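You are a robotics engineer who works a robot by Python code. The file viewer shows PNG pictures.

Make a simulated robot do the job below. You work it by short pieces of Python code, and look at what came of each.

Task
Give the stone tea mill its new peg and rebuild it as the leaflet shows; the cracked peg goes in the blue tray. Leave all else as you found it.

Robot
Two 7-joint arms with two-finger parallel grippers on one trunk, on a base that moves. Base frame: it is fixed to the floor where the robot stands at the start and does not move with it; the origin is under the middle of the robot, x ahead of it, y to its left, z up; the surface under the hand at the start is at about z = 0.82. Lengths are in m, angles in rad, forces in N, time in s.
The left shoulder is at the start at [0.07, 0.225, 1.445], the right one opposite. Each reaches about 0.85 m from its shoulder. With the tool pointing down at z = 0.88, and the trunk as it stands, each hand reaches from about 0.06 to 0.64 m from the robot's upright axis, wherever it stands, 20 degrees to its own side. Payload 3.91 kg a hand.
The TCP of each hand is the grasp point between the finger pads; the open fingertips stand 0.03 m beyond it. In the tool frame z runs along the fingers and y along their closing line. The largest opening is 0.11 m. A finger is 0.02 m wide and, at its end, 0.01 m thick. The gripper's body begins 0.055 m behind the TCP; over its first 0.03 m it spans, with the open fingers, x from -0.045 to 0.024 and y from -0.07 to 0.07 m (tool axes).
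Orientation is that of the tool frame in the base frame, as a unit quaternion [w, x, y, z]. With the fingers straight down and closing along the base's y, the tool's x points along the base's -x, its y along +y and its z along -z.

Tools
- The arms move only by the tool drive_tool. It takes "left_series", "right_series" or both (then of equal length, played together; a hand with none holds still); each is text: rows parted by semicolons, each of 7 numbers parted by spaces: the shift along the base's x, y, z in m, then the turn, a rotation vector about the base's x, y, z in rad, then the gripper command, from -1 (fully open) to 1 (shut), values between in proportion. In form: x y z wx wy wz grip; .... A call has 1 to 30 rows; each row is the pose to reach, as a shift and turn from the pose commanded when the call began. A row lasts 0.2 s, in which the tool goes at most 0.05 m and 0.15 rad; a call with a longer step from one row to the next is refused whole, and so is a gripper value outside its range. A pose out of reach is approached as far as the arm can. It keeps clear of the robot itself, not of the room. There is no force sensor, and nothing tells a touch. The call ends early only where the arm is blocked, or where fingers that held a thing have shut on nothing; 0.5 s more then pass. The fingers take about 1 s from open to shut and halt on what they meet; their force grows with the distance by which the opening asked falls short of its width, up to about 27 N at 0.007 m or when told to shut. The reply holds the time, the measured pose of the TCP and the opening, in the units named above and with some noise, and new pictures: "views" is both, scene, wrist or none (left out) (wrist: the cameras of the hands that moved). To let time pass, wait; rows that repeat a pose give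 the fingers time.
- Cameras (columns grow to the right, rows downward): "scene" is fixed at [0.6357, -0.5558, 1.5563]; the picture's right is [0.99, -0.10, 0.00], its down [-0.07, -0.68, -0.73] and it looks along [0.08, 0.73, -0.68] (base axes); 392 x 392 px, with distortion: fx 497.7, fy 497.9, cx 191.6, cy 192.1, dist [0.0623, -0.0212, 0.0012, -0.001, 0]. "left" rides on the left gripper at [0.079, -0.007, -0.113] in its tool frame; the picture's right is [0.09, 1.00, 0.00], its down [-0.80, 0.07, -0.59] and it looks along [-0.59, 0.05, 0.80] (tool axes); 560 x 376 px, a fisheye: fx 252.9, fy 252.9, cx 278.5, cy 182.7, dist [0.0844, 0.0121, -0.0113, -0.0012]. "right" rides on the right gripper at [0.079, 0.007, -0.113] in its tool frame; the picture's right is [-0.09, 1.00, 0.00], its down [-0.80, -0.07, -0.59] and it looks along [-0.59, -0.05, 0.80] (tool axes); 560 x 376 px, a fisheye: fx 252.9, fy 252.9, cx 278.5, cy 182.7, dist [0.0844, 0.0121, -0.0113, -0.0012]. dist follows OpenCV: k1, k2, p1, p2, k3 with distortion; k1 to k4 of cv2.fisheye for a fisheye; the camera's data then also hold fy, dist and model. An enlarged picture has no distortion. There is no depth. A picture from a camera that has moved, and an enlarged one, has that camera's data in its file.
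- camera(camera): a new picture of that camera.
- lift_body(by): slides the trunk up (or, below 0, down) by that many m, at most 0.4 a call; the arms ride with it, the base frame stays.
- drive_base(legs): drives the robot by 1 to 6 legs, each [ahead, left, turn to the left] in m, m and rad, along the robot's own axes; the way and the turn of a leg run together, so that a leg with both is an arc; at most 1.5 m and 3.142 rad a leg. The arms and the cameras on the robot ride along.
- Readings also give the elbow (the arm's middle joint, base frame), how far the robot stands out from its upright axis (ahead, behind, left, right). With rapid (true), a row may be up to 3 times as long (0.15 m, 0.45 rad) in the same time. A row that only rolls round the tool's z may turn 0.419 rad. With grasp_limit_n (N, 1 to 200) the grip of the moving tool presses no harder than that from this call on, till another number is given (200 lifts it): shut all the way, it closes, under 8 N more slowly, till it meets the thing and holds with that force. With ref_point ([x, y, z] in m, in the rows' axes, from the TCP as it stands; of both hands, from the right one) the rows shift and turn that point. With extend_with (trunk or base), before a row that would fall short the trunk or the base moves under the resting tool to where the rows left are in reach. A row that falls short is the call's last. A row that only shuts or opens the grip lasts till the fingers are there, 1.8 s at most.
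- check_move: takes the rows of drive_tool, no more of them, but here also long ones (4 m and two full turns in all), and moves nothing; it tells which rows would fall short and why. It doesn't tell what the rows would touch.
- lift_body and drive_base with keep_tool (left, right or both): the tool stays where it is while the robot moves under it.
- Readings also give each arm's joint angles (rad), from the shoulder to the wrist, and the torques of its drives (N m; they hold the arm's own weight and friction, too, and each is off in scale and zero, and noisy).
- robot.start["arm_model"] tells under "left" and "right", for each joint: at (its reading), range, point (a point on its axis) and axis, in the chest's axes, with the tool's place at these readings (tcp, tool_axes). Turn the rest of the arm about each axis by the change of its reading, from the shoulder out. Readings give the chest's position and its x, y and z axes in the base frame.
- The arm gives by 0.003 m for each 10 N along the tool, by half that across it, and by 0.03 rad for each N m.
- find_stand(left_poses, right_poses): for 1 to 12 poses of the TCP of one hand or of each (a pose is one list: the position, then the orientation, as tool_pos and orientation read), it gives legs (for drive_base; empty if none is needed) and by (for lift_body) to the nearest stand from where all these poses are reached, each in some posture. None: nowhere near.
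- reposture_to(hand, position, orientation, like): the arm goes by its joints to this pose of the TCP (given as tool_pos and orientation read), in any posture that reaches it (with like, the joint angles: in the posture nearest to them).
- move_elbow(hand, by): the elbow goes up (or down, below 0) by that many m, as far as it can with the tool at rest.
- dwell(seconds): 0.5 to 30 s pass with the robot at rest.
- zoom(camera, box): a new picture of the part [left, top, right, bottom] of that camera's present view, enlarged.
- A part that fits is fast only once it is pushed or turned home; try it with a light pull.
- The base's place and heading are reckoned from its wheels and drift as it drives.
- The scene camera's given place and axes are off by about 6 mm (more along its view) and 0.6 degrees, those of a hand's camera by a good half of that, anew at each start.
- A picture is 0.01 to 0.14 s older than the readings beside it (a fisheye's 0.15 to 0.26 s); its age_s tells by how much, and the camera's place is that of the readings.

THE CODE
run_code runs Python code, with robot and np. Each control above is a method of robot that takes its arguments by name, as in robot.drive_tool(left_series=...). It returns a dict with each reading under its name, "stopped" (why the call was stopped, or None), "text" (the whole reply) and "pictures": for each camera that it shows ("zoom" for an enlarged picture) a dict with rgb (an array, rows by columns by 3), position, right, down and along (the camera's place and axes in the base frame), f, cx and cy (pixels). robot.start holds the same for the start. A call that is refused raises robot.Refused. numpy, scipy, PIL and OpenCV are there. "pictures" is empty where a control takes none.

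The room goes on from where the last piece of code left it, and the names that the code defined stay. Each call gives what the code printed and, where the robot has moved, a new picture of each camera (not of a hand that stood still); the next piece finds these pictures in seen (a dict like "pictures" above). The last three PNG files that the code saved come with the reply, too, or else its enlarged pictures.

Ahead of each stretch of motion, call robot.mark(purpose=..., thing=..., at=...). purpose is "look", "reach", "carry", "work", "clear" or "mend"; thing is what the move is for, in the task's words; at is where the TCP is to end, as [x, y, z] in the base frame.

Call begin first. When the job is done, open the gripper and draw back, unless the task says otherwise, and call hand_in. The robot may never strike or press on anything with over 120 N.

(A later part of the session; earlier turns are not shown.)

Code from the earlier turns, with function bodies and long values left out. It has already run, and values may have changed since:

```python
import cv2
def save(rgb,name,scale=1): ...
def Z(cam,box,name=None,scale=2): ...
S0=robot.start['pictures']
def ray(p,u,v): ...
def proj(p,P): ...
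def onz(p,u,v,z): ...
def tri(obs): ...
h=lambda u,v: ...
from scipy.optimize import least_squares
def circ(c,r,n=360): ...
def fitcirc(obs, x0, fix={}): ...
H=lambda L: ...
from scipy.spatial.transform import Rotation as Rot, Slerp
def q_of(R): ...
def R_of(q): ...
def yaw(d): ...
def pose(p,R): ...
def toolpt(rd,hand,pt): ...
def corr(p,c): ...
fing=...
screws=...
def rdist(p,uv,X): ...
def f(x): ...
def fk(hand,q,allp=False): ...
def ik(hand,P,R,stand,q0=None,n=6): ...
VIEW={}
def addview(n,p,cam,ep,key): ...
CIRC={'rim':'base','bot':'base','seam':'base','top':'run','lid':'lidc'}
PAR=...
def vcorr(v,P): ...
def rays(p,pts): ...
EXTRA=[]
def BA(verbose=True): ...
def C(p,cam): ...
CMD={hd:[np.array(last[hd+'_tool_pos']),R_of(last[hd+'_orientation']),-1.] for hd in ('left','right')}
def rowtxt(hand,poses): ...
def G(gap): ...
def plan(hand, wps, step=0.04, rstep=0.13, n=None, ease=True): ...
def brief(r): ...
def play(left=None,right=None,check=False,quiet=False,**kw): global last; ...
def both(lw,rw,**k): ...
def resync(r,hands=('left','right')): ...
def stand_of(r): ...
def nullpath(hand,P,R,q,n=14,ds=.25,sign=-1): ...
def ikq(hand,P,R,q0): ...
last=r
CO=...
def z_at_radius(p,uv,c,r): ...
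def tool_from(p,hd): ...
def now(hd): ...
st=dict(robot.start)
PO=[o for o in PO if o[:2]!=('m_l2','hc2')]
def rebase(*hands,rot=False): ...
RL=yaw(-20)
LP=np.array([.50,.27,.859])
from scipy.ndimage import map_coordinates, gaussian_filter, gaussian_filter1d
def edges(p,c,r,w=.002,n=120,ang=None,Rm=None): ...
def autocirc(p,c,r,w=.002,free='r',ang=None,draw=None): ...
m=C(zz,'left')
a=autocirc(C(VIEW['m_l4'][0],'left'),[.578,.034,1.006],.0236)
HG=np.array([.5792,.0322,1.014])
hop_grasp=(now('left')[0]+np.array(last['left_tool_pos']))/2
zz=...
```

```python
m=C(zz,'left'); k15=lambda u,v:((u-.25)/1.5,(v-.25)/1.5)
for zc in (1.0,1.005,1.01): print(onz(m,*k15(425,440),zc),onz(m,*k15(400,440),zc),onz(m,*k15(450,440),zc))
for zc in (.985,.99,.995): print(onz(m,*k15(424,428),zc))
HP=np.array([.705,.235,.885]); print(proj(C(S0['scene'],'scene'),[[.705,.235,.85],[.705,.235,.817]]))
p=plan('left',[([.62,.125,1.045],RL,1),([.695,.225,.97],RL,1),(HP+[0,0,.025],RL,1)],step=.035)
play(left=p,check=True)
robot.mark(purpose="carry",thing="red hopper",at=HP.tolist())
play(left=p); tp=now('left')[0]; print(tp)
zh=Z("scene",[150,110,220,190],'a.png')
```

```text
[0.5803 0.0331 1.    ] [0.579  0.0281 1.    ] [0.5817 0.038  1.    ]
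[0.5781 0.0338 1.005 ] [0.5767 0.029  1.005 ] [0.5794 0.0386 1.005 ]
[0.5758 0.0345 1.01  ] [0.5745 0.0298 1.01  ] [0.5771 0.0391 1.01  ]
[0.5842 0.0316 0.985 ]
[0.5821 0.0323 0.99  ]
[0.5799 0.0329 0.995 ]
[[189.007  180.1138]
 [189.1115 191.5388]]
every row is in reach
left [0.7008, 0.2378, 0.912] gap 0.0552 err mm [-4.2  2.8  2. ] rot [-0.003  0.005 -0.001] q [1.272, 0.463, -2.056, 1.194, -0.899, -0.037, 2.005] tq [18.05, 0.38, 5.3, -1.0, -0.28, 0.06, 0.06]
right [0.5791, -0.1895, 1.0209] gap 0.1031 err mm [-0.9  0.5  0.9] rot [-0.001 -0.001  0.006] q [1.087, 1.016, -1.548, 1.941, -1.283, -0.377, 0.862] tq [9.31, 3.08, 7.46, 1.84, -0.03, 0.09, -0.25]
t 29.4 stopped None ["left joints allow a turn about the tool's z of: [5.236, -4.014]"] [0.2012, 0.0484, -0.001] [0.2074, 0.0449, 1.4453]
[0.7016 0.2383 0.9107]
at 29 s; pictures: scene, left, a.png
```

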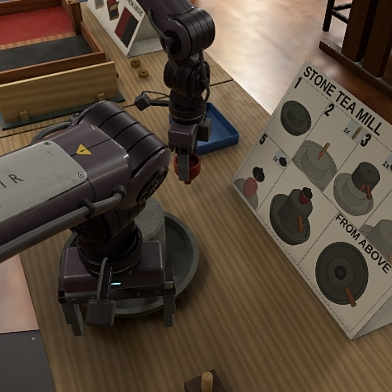

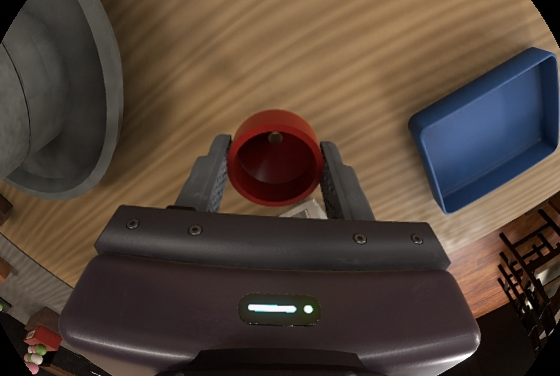

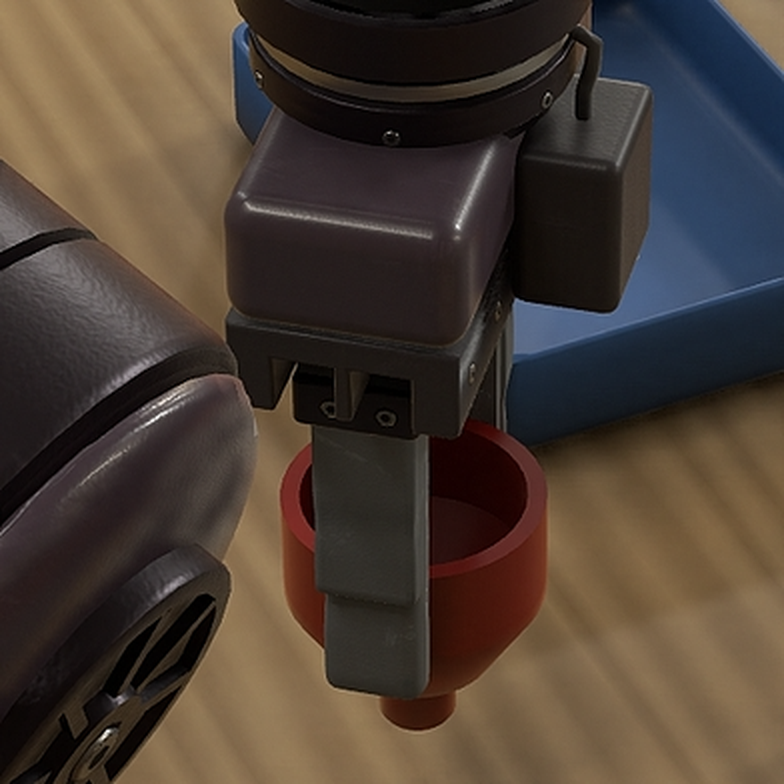

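```python
m=C(zh,'scene')
zt_=tp[2]-0.007
c,_=fitcirc([(m,H([(279,495),(295,457),(300,540),(440,576),(490,563),(530,535),(548,495),(530,452),(490,426)]))],[.7,.237,zt_,.028],fix={2:zt_}); print(c)
print(z_at_radius(m,h(418,731),c,.0075))
for zb in (.84,.845,.85): print(zb,(proj(m,circ([c[0],c[1],zb],.0078))*2+.5).max(0),(proj(m,circ([c[0],c[1],zb],.0078))*2+.5).min(0))
print(proj(m,tp+now('left')[1].apply([[.01,-.0376,.03],[-.01,-.0376,.03]]))*2)
```

```text
[0.7016 0.2359 0.9037 0.0277]
[0.7013 0.2284 0.8436]
0.84 [452.04   744.3083] [380.1868 696.2666]
0.845 [451.9472 727.1077] [379.8626 679.0968]
0.85 [451.8539 709.7954] [379.5363 661.8167]
[[320.0096 675.7116]
 [413.6638 691.3485]]
at 29 s; pictures: none, as the robot has not moved
```

```python
HP=np.array([.705,.235,.8828]); RLc=Rot.from_rotvec([.002,-.003,0])*RL
play(left=[(HP+[0,0,d],RLc,1) for d in (.018,.010,.005,.002,0)]); print(now('left')[0])
zh=Z("scene",[155,140,220,205],'a.png')
```

```text
left [0.7023, 0.236, 0.8861] gap 0.0553 err mm [-2.7  1.   3.3] rot [-0.001  0.009  0.003] q [1.21, 0.405, -2.061, 1.077, -0.866, -0.016, 1.97] tq [15.06, -0.47, 3.66, -1.85, 0.35, -0.08, 0.01]
right [0.5795, -0.191, 1.0203] gap 0.1031 err mm [-0.5 -1.   0.3] rot [-0.001 -0.001  0.006] q [1.087, 1.016, -1.548, 1.937, -1.281, -0.377, 0.862] tq [8.58, 2.92, 7.29, 1.81, 0.06, 0.14, -0.3]
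t 30.6 stopped None ["left joints allow a turn about the tool's z of: [5.236, -3.84]"] [0.2012, 0.0484, -0.001] [0.2042, 0.0443, 1.4457]
[0.7026 0.2366 0.8855]
at 31 s; pictures: scene, left, a.png
```

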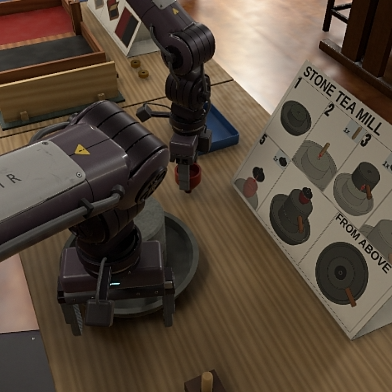

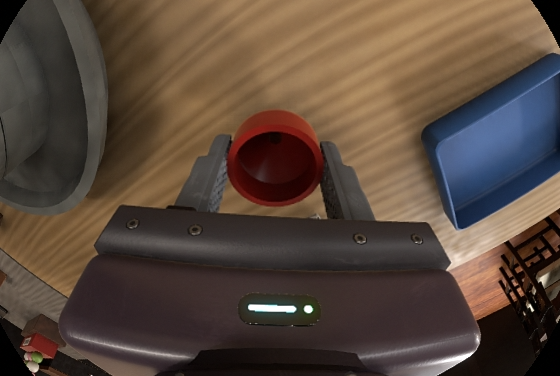

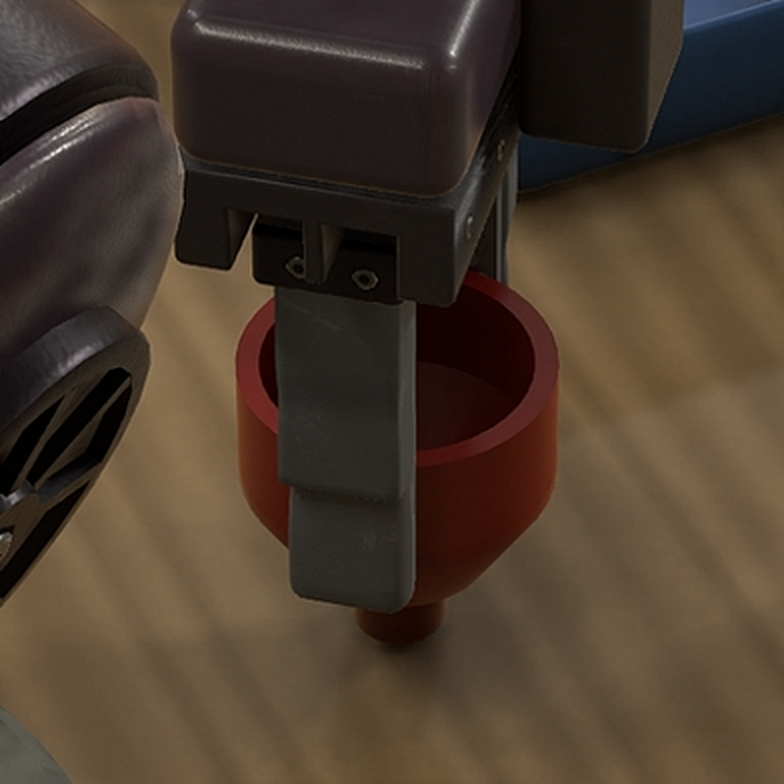

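```python
hop_park=(now('left')[0]+np.array(last['left_tool_pos']))/2
robot.mark(purpose="clear",thing="red hopper",at=(HP+[0,0,.06]).tolist())
u=HP+[0,0,.0012]
play(left=[(u,RLc,1),(u,RLc,G(.06)),(u,RLc,G(.078)),(u+[0,0,.012],RLc,G(.078)),(u+[0,0,.035],RLc,G(.078)),(u+[-.005,-.003,.06],RLc,G(.078))],quiet=True)
RR=yaw(89.5)
robot.mark(purpose="reach",thing="handle of the upper stone",at=[.5793,-.043,.93])
a,b=both([([.63,.19,.985],RL,G(.04))],[([.579,-.09,1.005],RR,G(.055)),([.579,-.055,.975],RR,G(.05))],step=.025)
play(a,b)
print(now('right')[0],now('left')[0])
m_r3=Z("right",[170,70,410,240],'a.png')
```

```text
left [0.6289, 0.1888, 0.9833] gap 0.0406 err mm [-1.1 -1.2 -1.7] rot [-0.002  0.002 -0.001] q [1.396, 0.571, -2.009, 1.665, -1.049, -0.194, 2.293] tq [14.9, -0.55, 6.08, -0.32, -0.23, -0.03, 0.1]
right [0.5801, -0.0507, 0.9761] gap 0.0513 err mm [1.1 4.3 1.1] rot [-0.001  0.001 -0.003] q [1.126, 0.553, -1.723, 1.733, -1.236, -0.435, 1.147] tq [10.44, 0.51, 7.13, 1.63, -0.08, -0.05, -0.27]
t 35.3 stopped None ["left joints allow a turn about the tool's z of: [5.585, -0.873]", "right joints allow a turn about the tool's z of: [1.92, -4.538]"] [0.2012, 0.0484, -0.001] [0.2053, 0.0462, 1.4462]
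[ 0.5776 -0.051   0.9764] [0.6302 0.1897 0.9845]
at 35 s; pictures: scene, right, left, a.png
```

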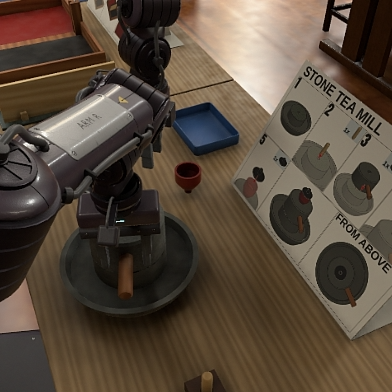

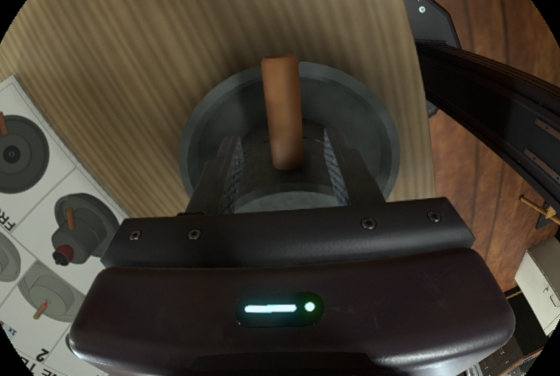

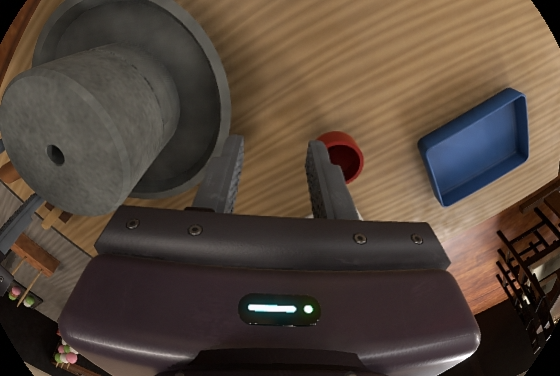

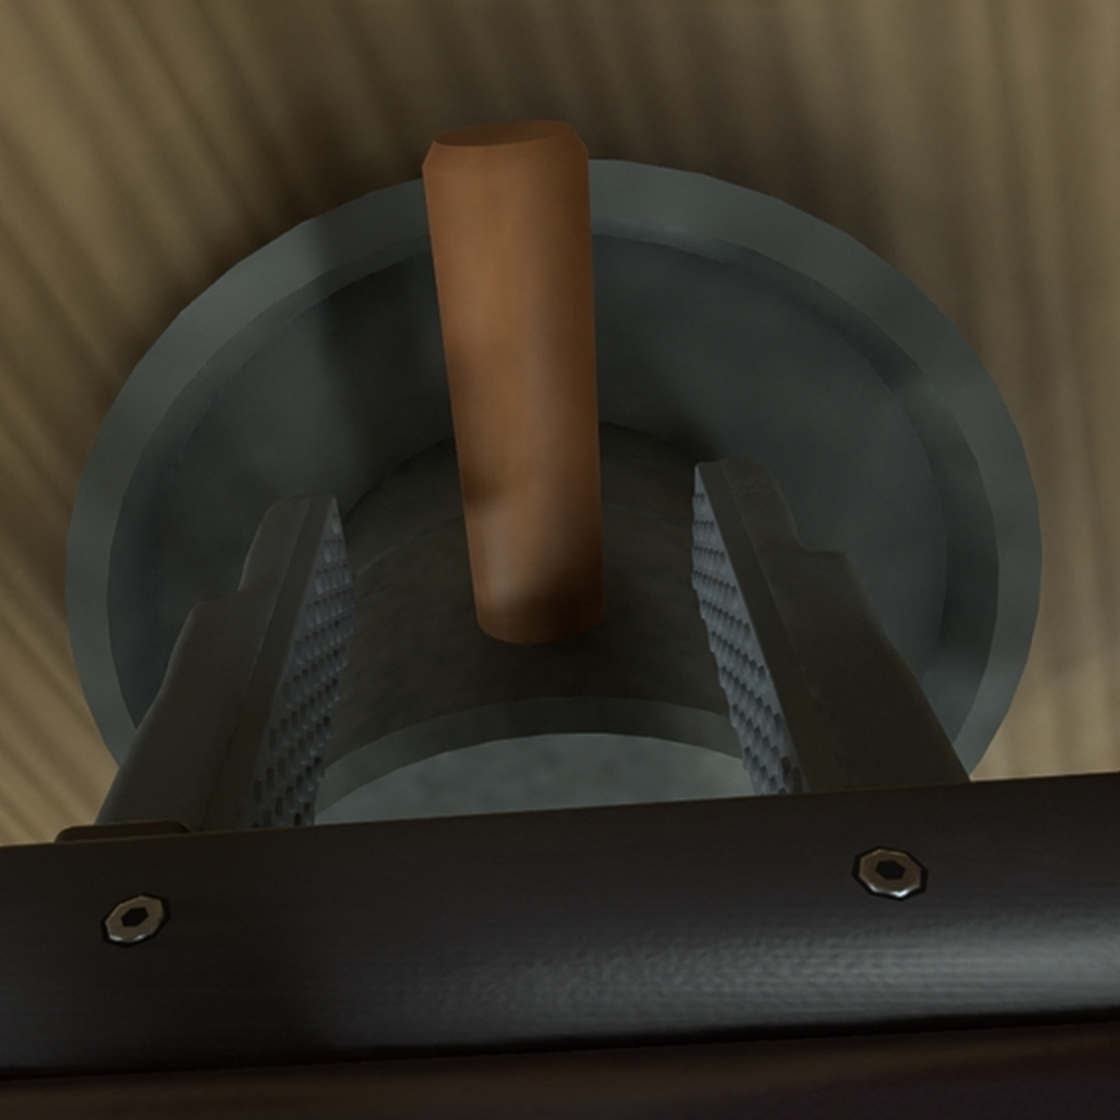

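```python
import inspect
m_l6=Z("left",[0,0,235,220],'b.png')
addview('m_r3',m_r3,'right',1,'r3'); addview('m_l6',m_l6,'left',1,'l6')
CO+=[('m_r3','rim',H([(420,178),(320,215),(230,270),(150,345),(92,440),(68,540),(70,640),(100,740),(600,159),(700,170),(800,204),(900,272),(980,365),(1030,470),(1042,560),(1030,660),(990,750)])),
     ('m_r3','top',H([(335,758),(400,728),(480,704),(560,697),(640,700),(720,717)]))]
a=autocirc(C(m_l6,'left'),[.58,.0325,.8645],.1223,w=.004,ang=np.arange(110,230,6)); print(a[:3])
def BA(verbose=True,nf=20):
    for v in VIEW.values():
        if v[3] and 'n_'+v[3] not in PAR: PAR['n_'+v[3]]=np.zeros(6)
    for n in set(o[1] for o in PO):
        if 'p_'+n not in PAR: PAR['p_'+n]=tri([(vcorr(VIEW[v],PAR),*uv) for v,m,uv in PO if m==n])[0]
    keys=list(PAR); sz=np.cumsum([0]+[len(PAR[k]) for k in keys])
    def un(x): return {k:x[sz[i]:sz[i+1]] for i,k in enumerate(keys)}
    TL={hd:(R_of(st[hd+'_orientation']).as_matrix(),np.array(st[hd+'_tool_pos'])) for hd in ('left','right')}
    def f(x,rep=False):
        P=un(x); res=[P['cal_scene']/np.r_[[.006]*3,[.008]*3],P['cal_left']/np.r_[[.0035]*3,[.006]*3],P['cal_right']/np.r_[[.0035]*3,[.006]*3],P['drift']/[.005,.005,.01]]
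        for k in keys:
            if k.startswith('n_'): res.append(P[k]/np.r_[[.0005]*3,[.0015]*3])
        sx,szz,y1,y2,dz=P['screw']; res.append([dz/.001])
        for hd in ('left','right'):
            cc={}
            def g(z):
                if id(z) not in cc: cc[id(z)]=corr(z,P['cal_'+hd])
                return cc[id(z)]
            Rm,p0=TL[hd]
            for z,uv,pt in fing[hd]: res.append(rdist(g(z),h(*uv),p0+Rm@(np.array(pt)+[0,0,dz]))/.0003)
            for (z,uv),y in zip(screws[hd],(-y1,-y2,y2,y1)): res.append(rdist(g(z),h(*uv),p0+Rm@[sx,y,szz])/.0002)
        V={n:vcorr(v,P) for n,v in VIEW.items()}
        for v,c,pts in CO:
            o,d=rays(V[v],pts); zc,r=P['zr_'+c]; X=o+d*((zc-o[2])/d[:,2])[:,None]
            e=np.linalg.norm(X[:,:2]-P['c_'+CIRC[c]],axis=1)-r; res.append(e/.0005)
            if rep and np.abs(e).max()>.0012: print(v,c,(e*1000).round(1))
        for v,n,uv in PO:
            e=rdist(V[v],uv,P['p_'+n]); res.append(e/.0003)
            if rep and np.linalg.norm(e)>.0007: print(v,n,(e*1000).round(1))
        res.append((P['p_knob'][:2]-P['c_lidc'])/.0003)
        for ex in EXTRA: res.append(ex(P,V))
        return np.concatenate(res)
    s=least_squares(f,np.concatenate([PAR[k] for k in keys]),x_scale=.001,loss='soft_l1',max_nfev=nf)
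    PAR.update({k:v.copy() for k,v in un(s.x).items()}); f(s.x,True); print('rms',np.std(s.fun))
    if verbose:
        for k in keys: print(k,PAR[k])
BA()
hobs=[('m_r3',H([(424,180),(450,390),(477,615),(589,165),(598,390),(604,605)])),('zs',H([(322,450),(319,610),(394,450),(394,610)])),('m_l2',H([(330,685),(125,740),(362,769),(160,820)])),('zr',H([(50,708),(205,699),(60,771)]))]
def fh(x):
    A=np.array([x[0],-.04,x[2]]);B=np.array([x[1],-.10,x[2]]); u=(B-A)/np.linalg.norm(B-A); res=[]
    for v,pts in hobs:
        o,ds=rays(vcorr(VIEW[v],PAR),pts)
        for d in ds:
            n=np.cross(d,u); res.append(abs((A-o)@n)/np.linalg.norm(n)-x[3])
    return res
s=least_squares(fh,[.58,.58,.933,.011],x_scale=.001); print(s.x,np.array(s.fun)*1000)
```

```text
(array([0.5789, 0.0312, 0.8645, 0.1226]), np.int64(19), 20)
zl rim [-0.3  0.5 -0.3 -0.2 -0.1  0.6 -0.4 -0.2  0.4  1.2 -0.3  0.9]
zr lid [-1.7 -0.8 -0.  -0.1 -0. ]
zs bot [ 0.3  0.1  0.1 -0.2  1.6  1.3 -0.1]
m_l1 bot [ 0.8 -2.6 -1.6  0.5  0.2]
m_l1 knob [-0.6  0.2 -0.4]
rms 0.8889555614266627
cal_scene [-0.0051  0.0014  0.0088 -0.0018 -0.0029  0.0011]
cal_left [ 0.0022  0.0009  0.0001  0.0107 -0.0027  0.009 ]
cal_right [-0.0014  0.0026  0.0044  0.001  -0.0101  0.0036]
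drift [ 0.0001 -0.      0.    ]
screw [ 0.0226 -0.0622  0.046   0.0252 -0.0002]
c_base [0.5794 0.0328]
c_run [0.5794 0.0326]
c_lidc [0.5797 0.0331]
zr_rim [0.8649 0.1222]
zr_top [0.9592 0.0645]
zr_seam [0.895  0.0653]
zr_lid [1.0061 0.0292]
zr_bot [0.8507 0.0655]
n_r0 [ 0.0001  0.      0.0001  0.0002 -0.0003  0.    ]
n_l0 [-0.0001  0.0001 -0.0003  0.0016 -0.001  -0.0007]
n_r1 [ 0.0003 -0.0022 -0.002   0.0003  0.0018  0.0014]
n_l1 [ 0.0001 -0.0003 -0.0003 -0.0005 -0.0012 -0.0008]
p_mat [0.5699 0.6073 0.8174]
p_hc4 [ 0.718  -0.2302  0.84  ]
p_peg [ 0.686  -0.2148  0.8837]
p_hc3 [ 0.6708 -0.2464  0.8402]
p_nut1 [0.6016 0.7898 0.8325]
p_hc1 [ 0.7014 -0.1833  0.8402]
p_knob [0.5795 0.0328 1.0279]
p_nut2 [0.6228 0.7288 0.8324]
n_l2 [-0.0004 -0.0005  0.      0.0028  0.0009  0.0047]
n_r2 [-0.0003  0.     -0.0001  0.0001 -0.0012 -0.0002]
p_hc2 [ 0.6548 -0.1996  0.8398]
n_l3 [ 0.0008  0.0003  0.0001 -0.0004  0.0007  0.0001]
c_hop [0.5783 0.0341]
zr_hin [1.0068 0.0235]
n_l4 [-0.0008  0.0006  0.0014 -0.002  -0.0006 -0.0001]
n_l5 [ 0.0008 -0.0002 -0.0001  0.0002  0.0006  0.    ]
n_r3 [-0.0014 -0.0005 -0.0001  0.001  -0.0034 -0.0002]
n_l6 [ 0. -0. -0.  0.  0. -0.]
[0.5779 0.5767 0.9348 0.0108] [-0.2879 -0.3918 -0.3915  0.3671  0.5177  0.2696  0.2032 -0.3226  0.4878
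  0.6411 -0.3865 -0.2988  0.3785  0.1547 -0.1597 -0.17   -0.611 ]
at 35 s; pictures: b.png
```

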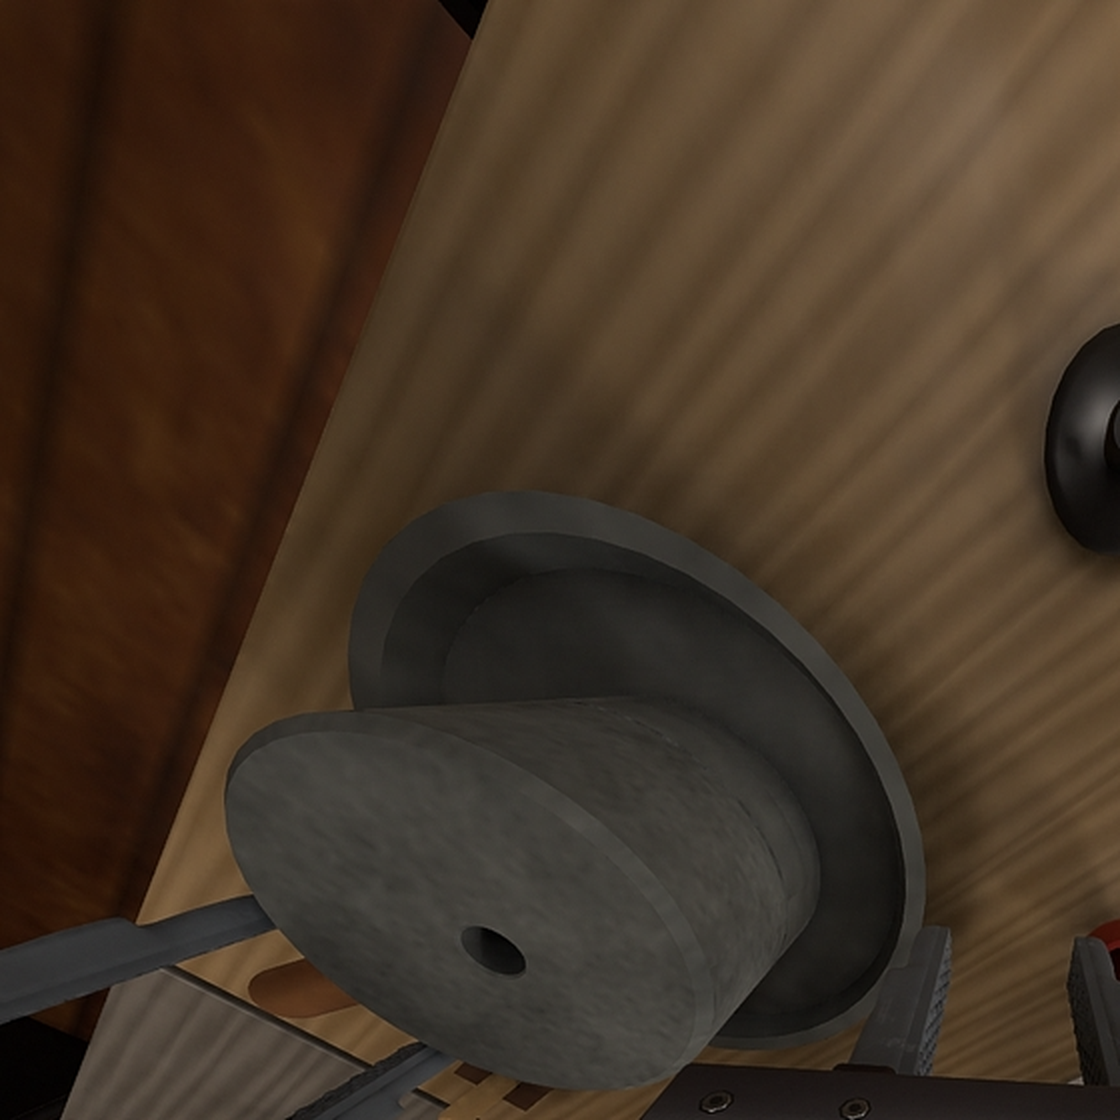

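```python
def truetool(vn):
    p,cam,ep,key=VIEW[vn]; return tool_from(corr(p,PAR['n_'+key]),cam)
p,R=truetool('m_r3'); print(p,(R*RR.inv()).as_rotvec())
e=(p+np.array(last['right_tool_pos']))/2-CMD['right'][0]; print(e)
RR=yaw(88.9); SG=np.array([.578,-.0422,.929])
c=SG-np.array([0,.003,.001])
play(right=plan('right',[(c+[0,-.004,.025],RR,G(.045)),(c+[0,-.001,0],RR,G(.04))],step=.012))
print(now('right')[0])
m_r4=Z("right",[160,20,420,240],'a.png')
```

```text
[ 0.5794 -0.0517  0.9761] [-0.0005  0.0007 -0.0021]
[0.0008 0.0038 0.0011]
left [0.6288, 0.1888, 0.9833] gap 0.0406 err mm [-1.2 -1.2 -1.7] rot [-0.002  0.002 -0.003] q [1.396, 0.571, -2.009, 1.667, -1.051, -0.194, 2.293] tq [15.96, 0.13, 6.18, -0.05, -0.15, 0.04, 0.04]
right [0.5787, -0.0452, 0.9314] gap 0.0406 err mm [0.7 1.  3.4] rot [-0.006 -0.003 -0.001] q [1.051, 0.496, -1.761, 1.606, -1.129, -0.475, 1.068] tq [10.58, 0.78, 6.69, 2.88, 0.02, -0.08, -0.25]
t 36.5 stopped None ["right joints allow a turn about the tool's z of: [2.269, -4.538]"] [0.2012, 0.0484, -0.001] [0.2053, 0.0463, 1.4462]
[ 0.5783 -0.0453  0.9313]
at 36 s; pictures: scene, right, a.png
```

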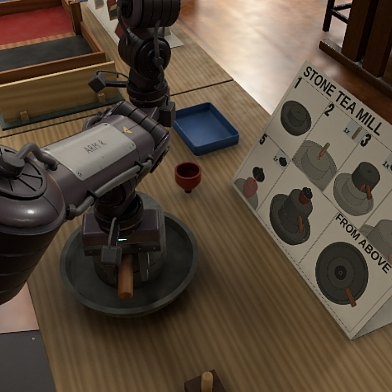

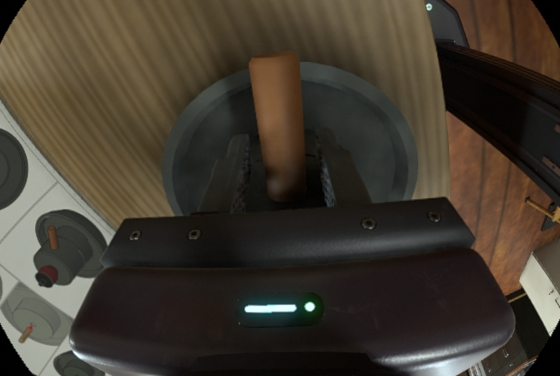

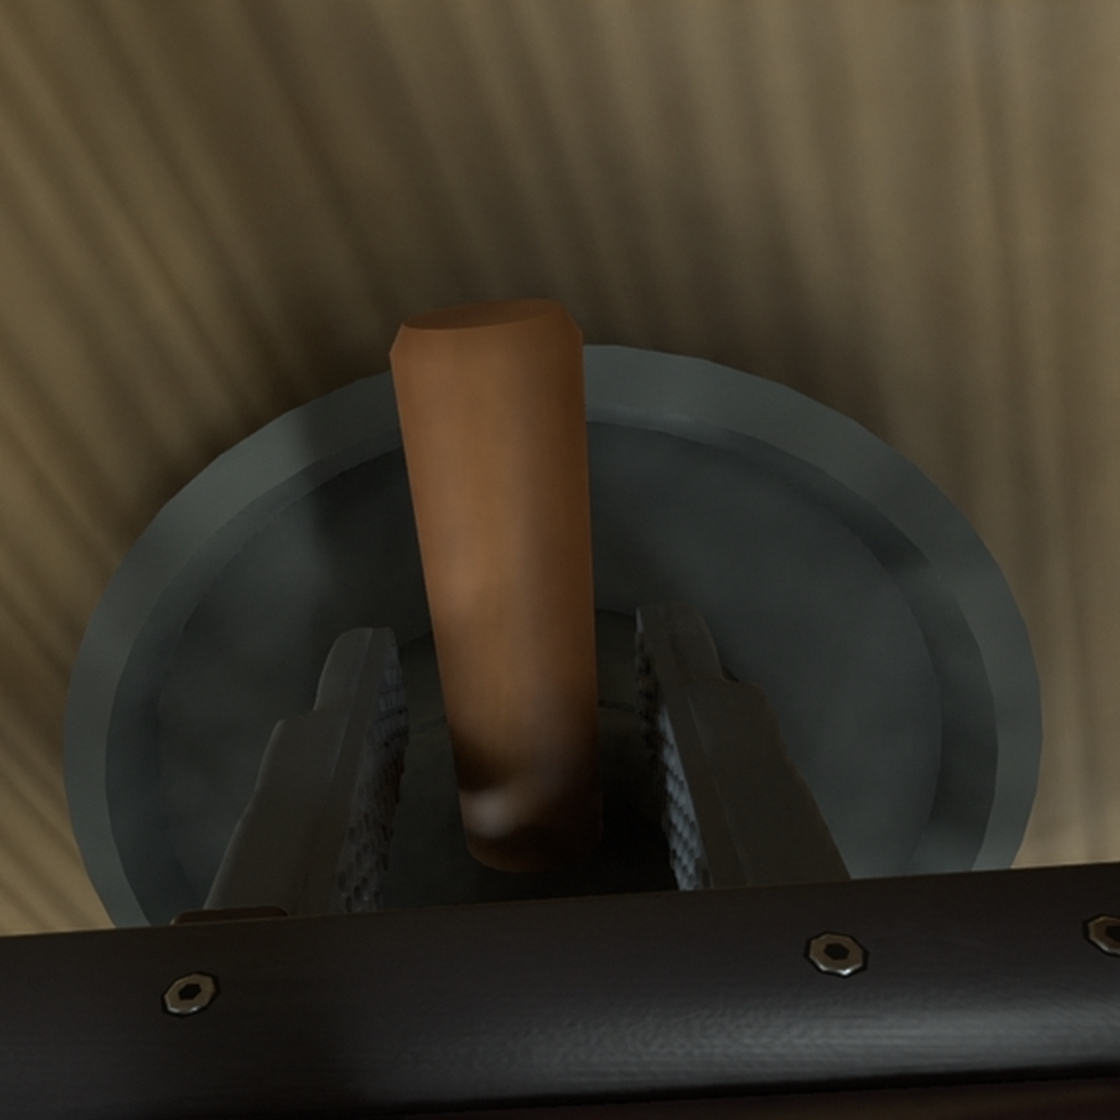

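```python
RRc=Rot.from_rotvec([.005,.002,0])*RR
c=CMD['right'][0]+[-.0004,.0031,-.002]
play(right=[(c,RRc,G(.032)),(c,RRc,1),(c,RRc,1)],grasp_limit_n=200)
run_grasp=((now('right')[0]+np.array(last['right_tool_pos']))/2,now('right')[1]); run_cmd=(c.copy(),RRc); print(run_grasp[0]); tq0=np.array(last['right_joint torques'])
ref_r=Z("right",[160,20,420,240]); ref_l=Z("left",[0,30,200,230])
if .017<last['right_finger_gap']<.024:
    robot.mark(purpose="carry",thing="upper stone",at=[.565,-.265,.851])
    play(right=[(c+[0,0,d],RRc,1) for d in (.002,.005,.008)]); print(now('right')[0])
    a=Z("right",[160,20,420,240]); b=Z("left",[0,30,200,230])
    br=lambda im:(np.clip((im/255.)**.6,0,1)*255).astype(np.uint8)
    save(br(np.hstack([ref_r['rgb'],a['rgb']])),'a.png',1.5); save(br(np.hstack([ref_l['rgb'],b['rgb']])),'b.png',1.5)
```

```text
left [0.6286, 0.1887, 0.9834] gap 0.0406 err mm [-1.4 -1.3 -1.6] rot [-0.002  0.002 -0.003] q [1.396, 0.571, -2.009, 1.665, -1.049, -0.192, 2.292] tq [15.21, -0.2, 6.22, 0.2, -0.16, 0.0, 0.13]
right [0.5773, -0.0425, 0.9293] gap 0.022 err mm [-0.3  0.6  3.3] rot [ 0.002 -0.003  0.004] q [1.045, 0.494, -1.763, 1.602, -1.115, -0.473, 1.059] tq [9.78, -0.02, 6.85, 1.84, 0.45, -0.06, -0.17]
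t 38.0 stopped None ["right joints allow a turn about the tool's z of: [2.269, -4.538]"] [0.2012, 0.0484, -0.001] [0.2049, 0.0462, 1.4462]
[ 0.5768 -0.0423  0.9295]
left [0.6285, 0.189, 0.9834] gap 0.0406 err mm [-1.5 -1.  -1.6] rot [-0.004  0.003 -0.001] q [1.398, 0.572, -2.007, 1.672, -1.051, -0.195, 2.295] tq [15.22, 0.2, 5.96, 0.16, -0.15, 0.06, -0.03]
right [0.5782, -0.0419, 0.9312] gap 0.0219 err mm [ 0.6  1.2 -2.8] rot [-0.004 -0.003  0.006] q [1.051, 0.492, -1.758, 1.611, -1.133, -0.475, 1.072] tq [14.27, 0.83, 10.53, 3.29, -0.34, -0.34, -0.18]
t 39.1 stopped None ["right joints allow a turn about the tool's z of: [2.094, -4.538]"] [0.2013, 0.0484, -0.001] [0.2079, 0.0473, 1.4459]
[ 0.5767 -0.0418  0.9311]
at 39 s; pictures: scene, right, a.png, b.png
```

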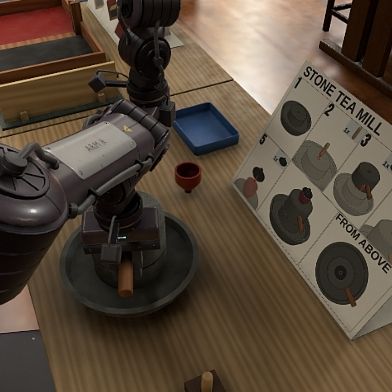

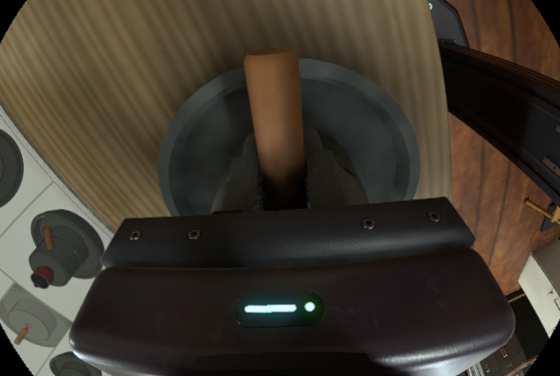

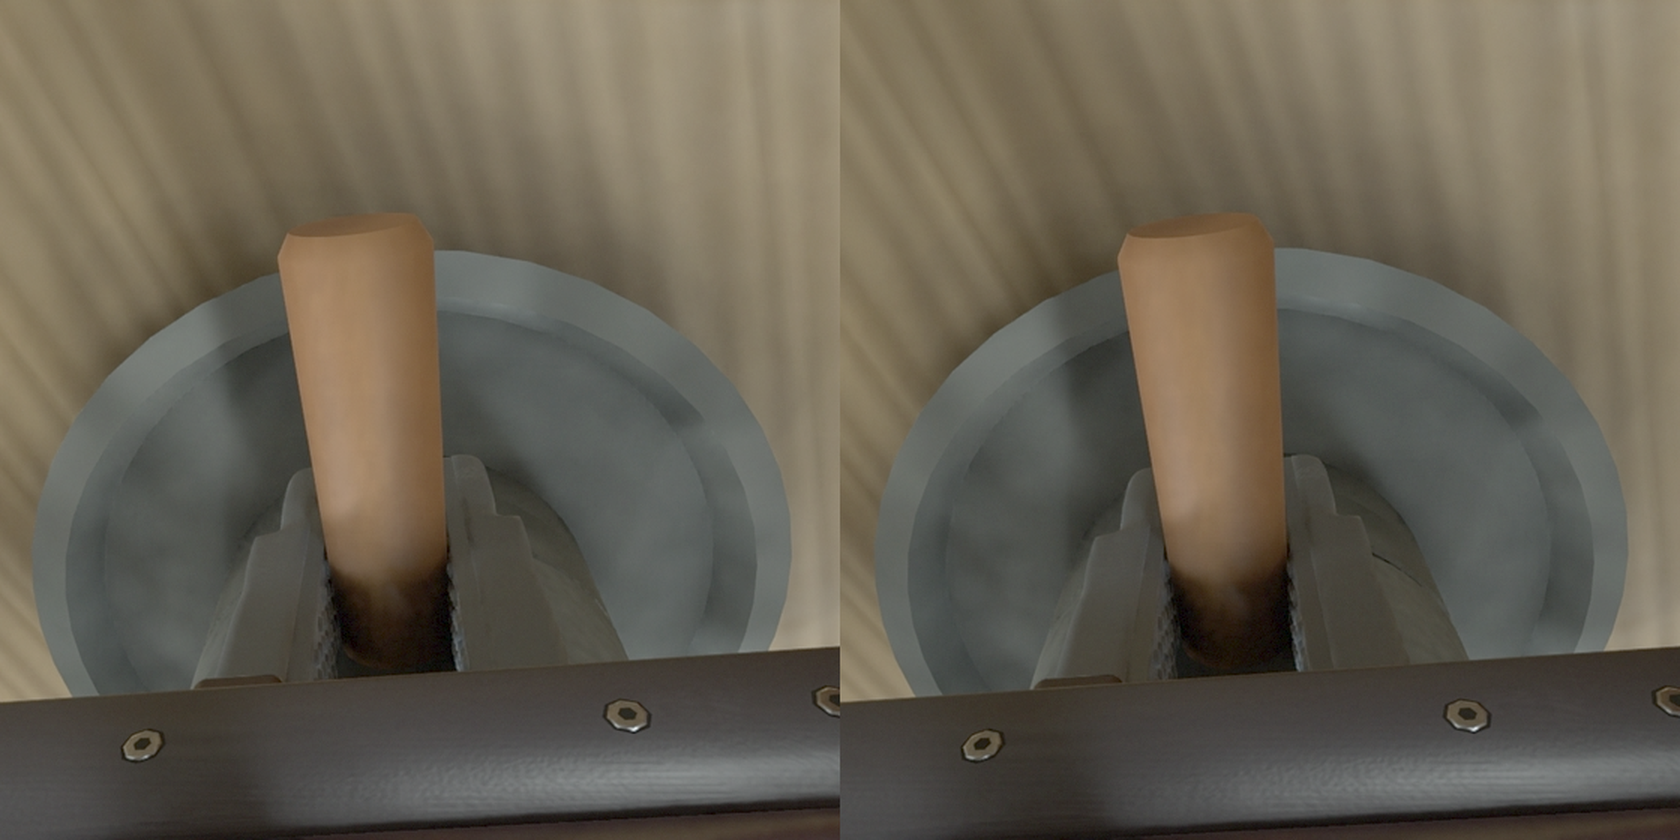

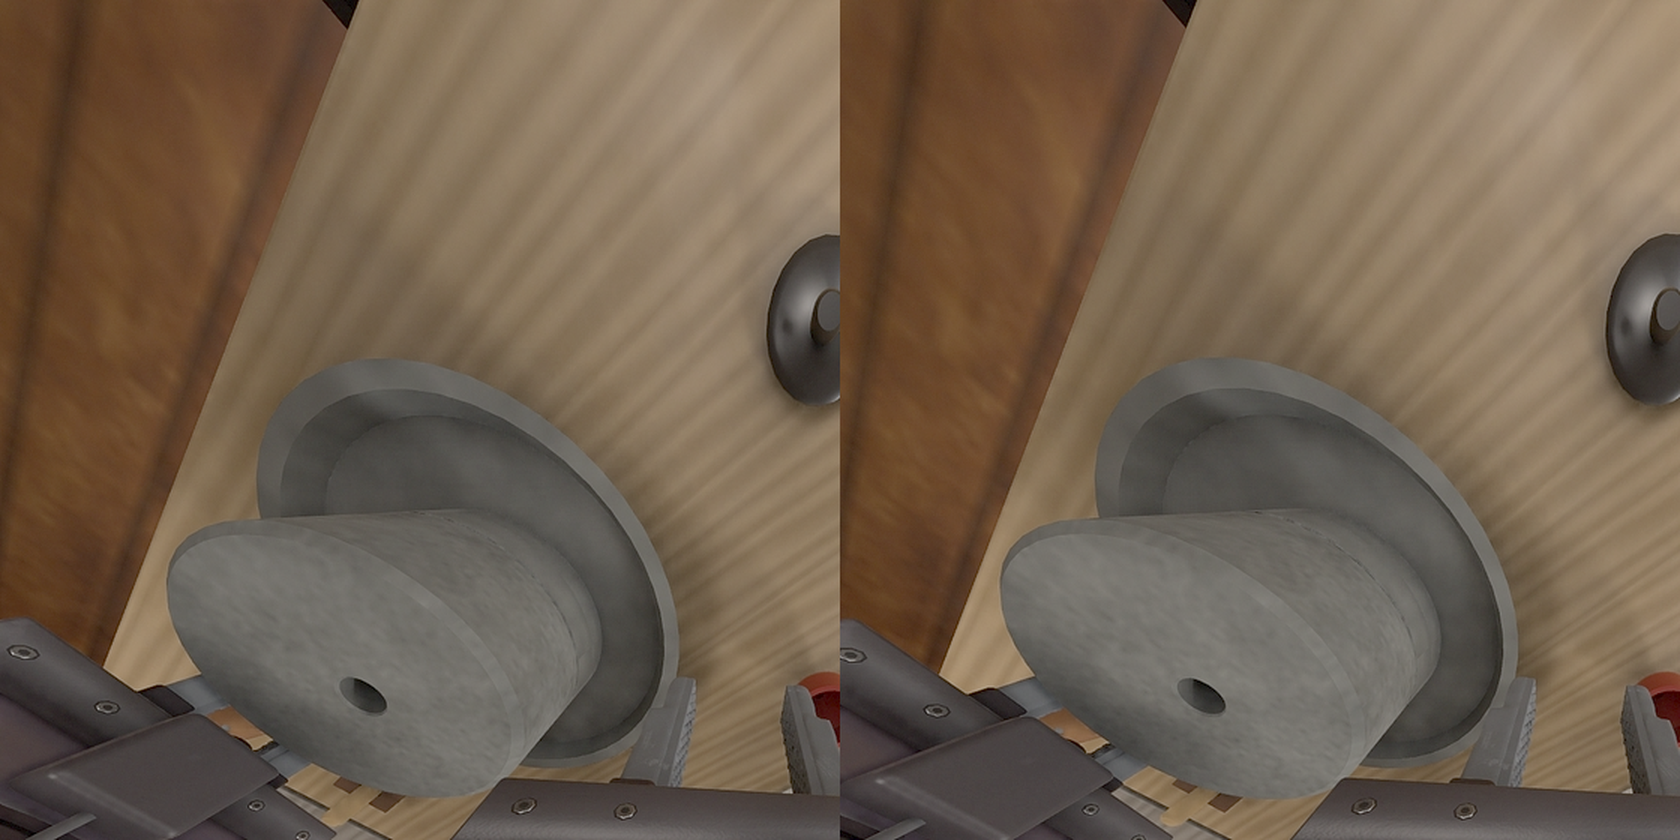

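```python
def tilt(a,R=None): return Rot.from_rotvec([a,0,0])*(RRc if R is None else R)
play(right=[(c+[0,0,d],tilt(a),1) for d,a in ((.010,.008),(.012,.016),(.014,.024))]); p,R=now('right'); print(p,(R*RR.inv()).as_rotvec())
a=Z("right",[160,20,420,240]); b=Z("left",[0,30,200,230])
save(br(np.hstack([ref_r['rgb'],a['rgb']])),'a.png',1.5); save(br(np.hstack([ref_l['rgb'][230:,80:480],b['rgb'][230:,80:480]])),'b.png',2)
```

```text
left [0.6287, 0.1891, 0.9831] gap 0.0406 err mm [-1.3 -0.9 -1.9] rot [-0.003  0.005 -0.003] q [1.396, 0.572, -2.009, 1.67, -1.051, -0.195, 2.295] tq [15.55, 0.08, 6.67, -0.04, -0.26, -0.04, 0.02]
right [0.5794, -0.0424, 0.9365] gap 0.0219 err mm [ 1.8  0.7 -3.5] rot [-0.004 -0.002  0.008] q [1.052, 0.518, -1.749, 1.635, -1.121, -0.463, 1.058] tq [13.34, 2.33, 10.13, 2.93, -0.33, -0.78, -0.01]
t 40.0 stopped None ["right joints allow a turn about the tool's z of: [2.094, -4.538]"] [0.2012, 0.0484, -0.001] [0.2082, 0.0475, 1.446]
[ 0.5776 -0.0414  0.937 ] [0.0247 0.0004 0.0078]
at 40 s; pictures: scene, right, a.png, b.png
```

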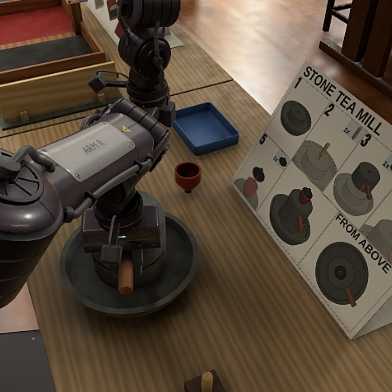

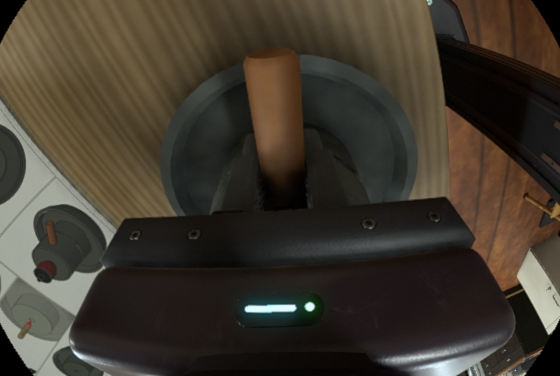

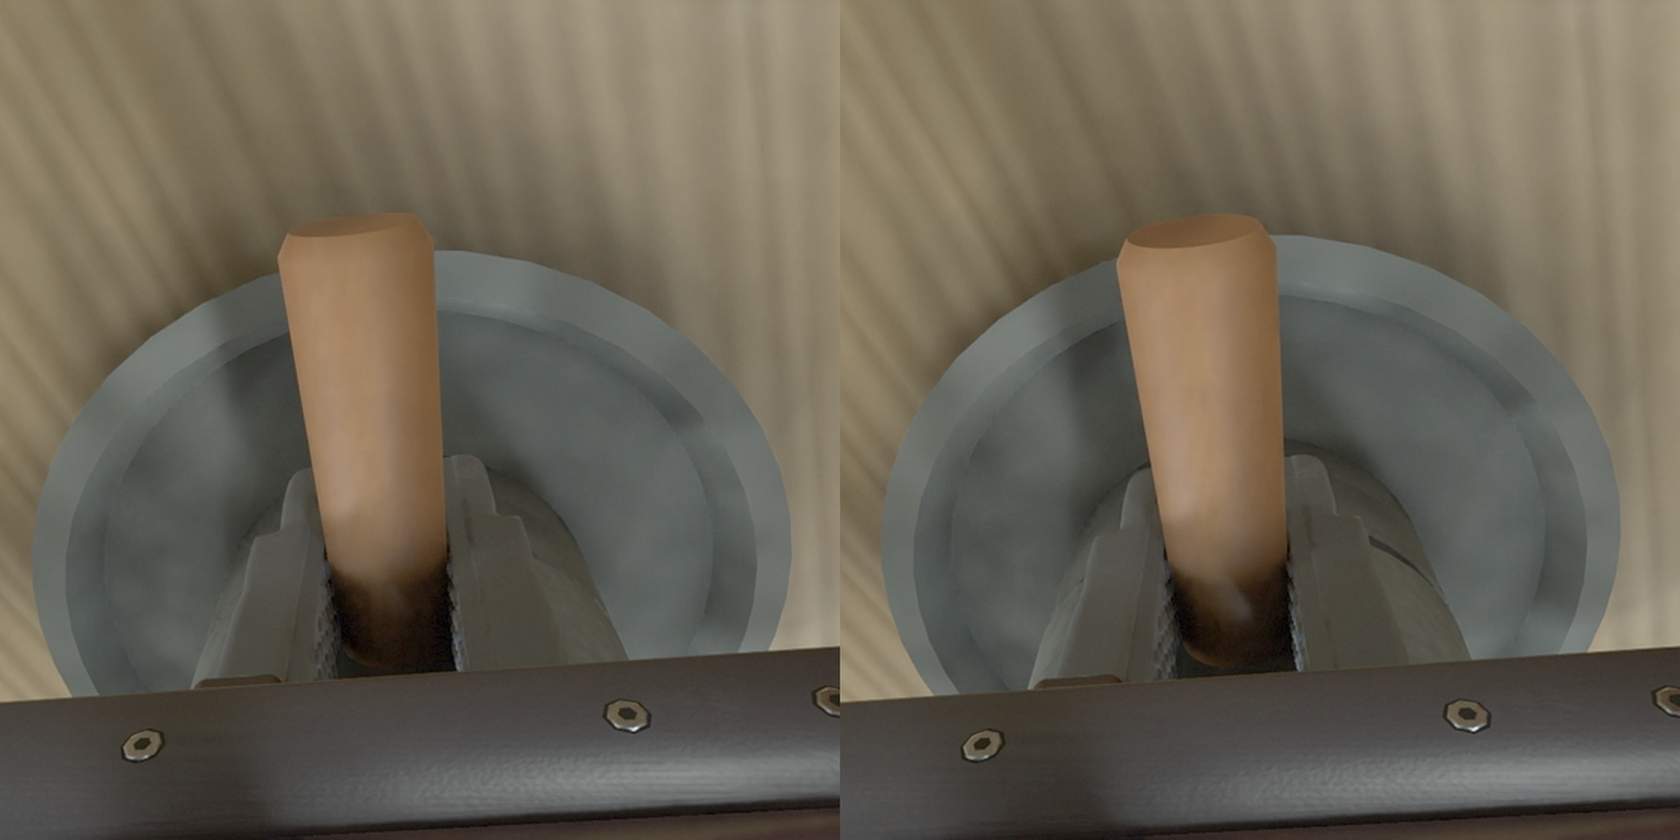

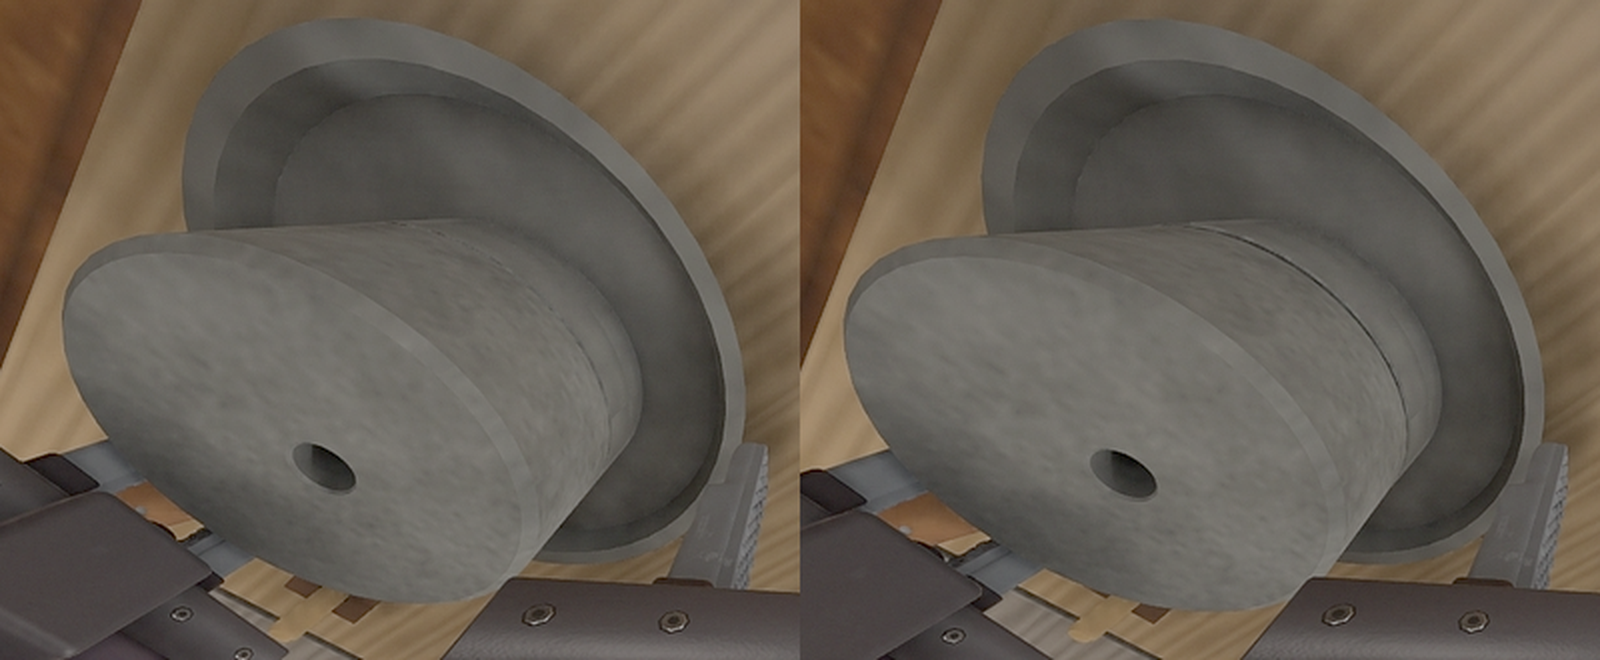

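```python
def flowfit(pa,pb,cam,show=None):
    # rigid motion of the runner between two pictures, from its surface texture
    A,B=C(pa,cam),C(pb,cam); c0=np.array([*PAR['c_run'],0]); pts=[]
    for r in np.linspace(.006,.066,31):
        for t in np.linspace(0,2*np.pi,int(r*3000),endpoint=False): pts.append(c0+[r*np.cos(t),r*np.sin(t),.962-max(0,r-.0615)])
    d=A['position']-c0; t0=np.arctan2(d[1],d[0])
    for z in np.linspace(.898,.958,40):
        for t in t0+np.linspace(-1.05,1.05,100): pts.append(c0+[.0645*np.cos(t),.0645*np.sin(t),z])
    pts=np.array(pts); ctr=c0+[0,0,.895]; x=np.zeros(6)
    for sg in (3,1.5,.8):
        ga,gb=[gaussian_filter(p['rgb'].mean(2),sg)-gaussian_filter(p['rgb'].mean(2),sg*5) for p in (pa,pb)]
        uv=proj(A,pts); ia=map_coordinates(ga,[uv[:,1],uv[:,0]],order=1)
        def f(x):
            uv=proj(B,Rot.from_rotvec(x[3:]).apply(pts-ctr)+ctr+x[:3]); return map_coordinates(gb,[uv[:,1],uv[:,0]],order=1)-ia
        s=least_squares(f,x,loss='soft_l1',x_scale=[.001]*3+[.01]*3,diff_step=None); x=s.x
    return x,np.std(s.fun),np.std(ia)
print(flowfit(ref_l,b,'left'))
zs2=Z("scene",[75,215,175,315],'a.png')
b2=Z("left",[100,40,190,160],'b.png',1.5)
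```

```text
(array([ 0.0003, -0.0021,  0.0027, -0.0594,  0.0116, -0.0002]), np.float64(1.4349514483705041), np.float64(3.8104314465267333))
at 40 s; pictures: a.png, b.png
```

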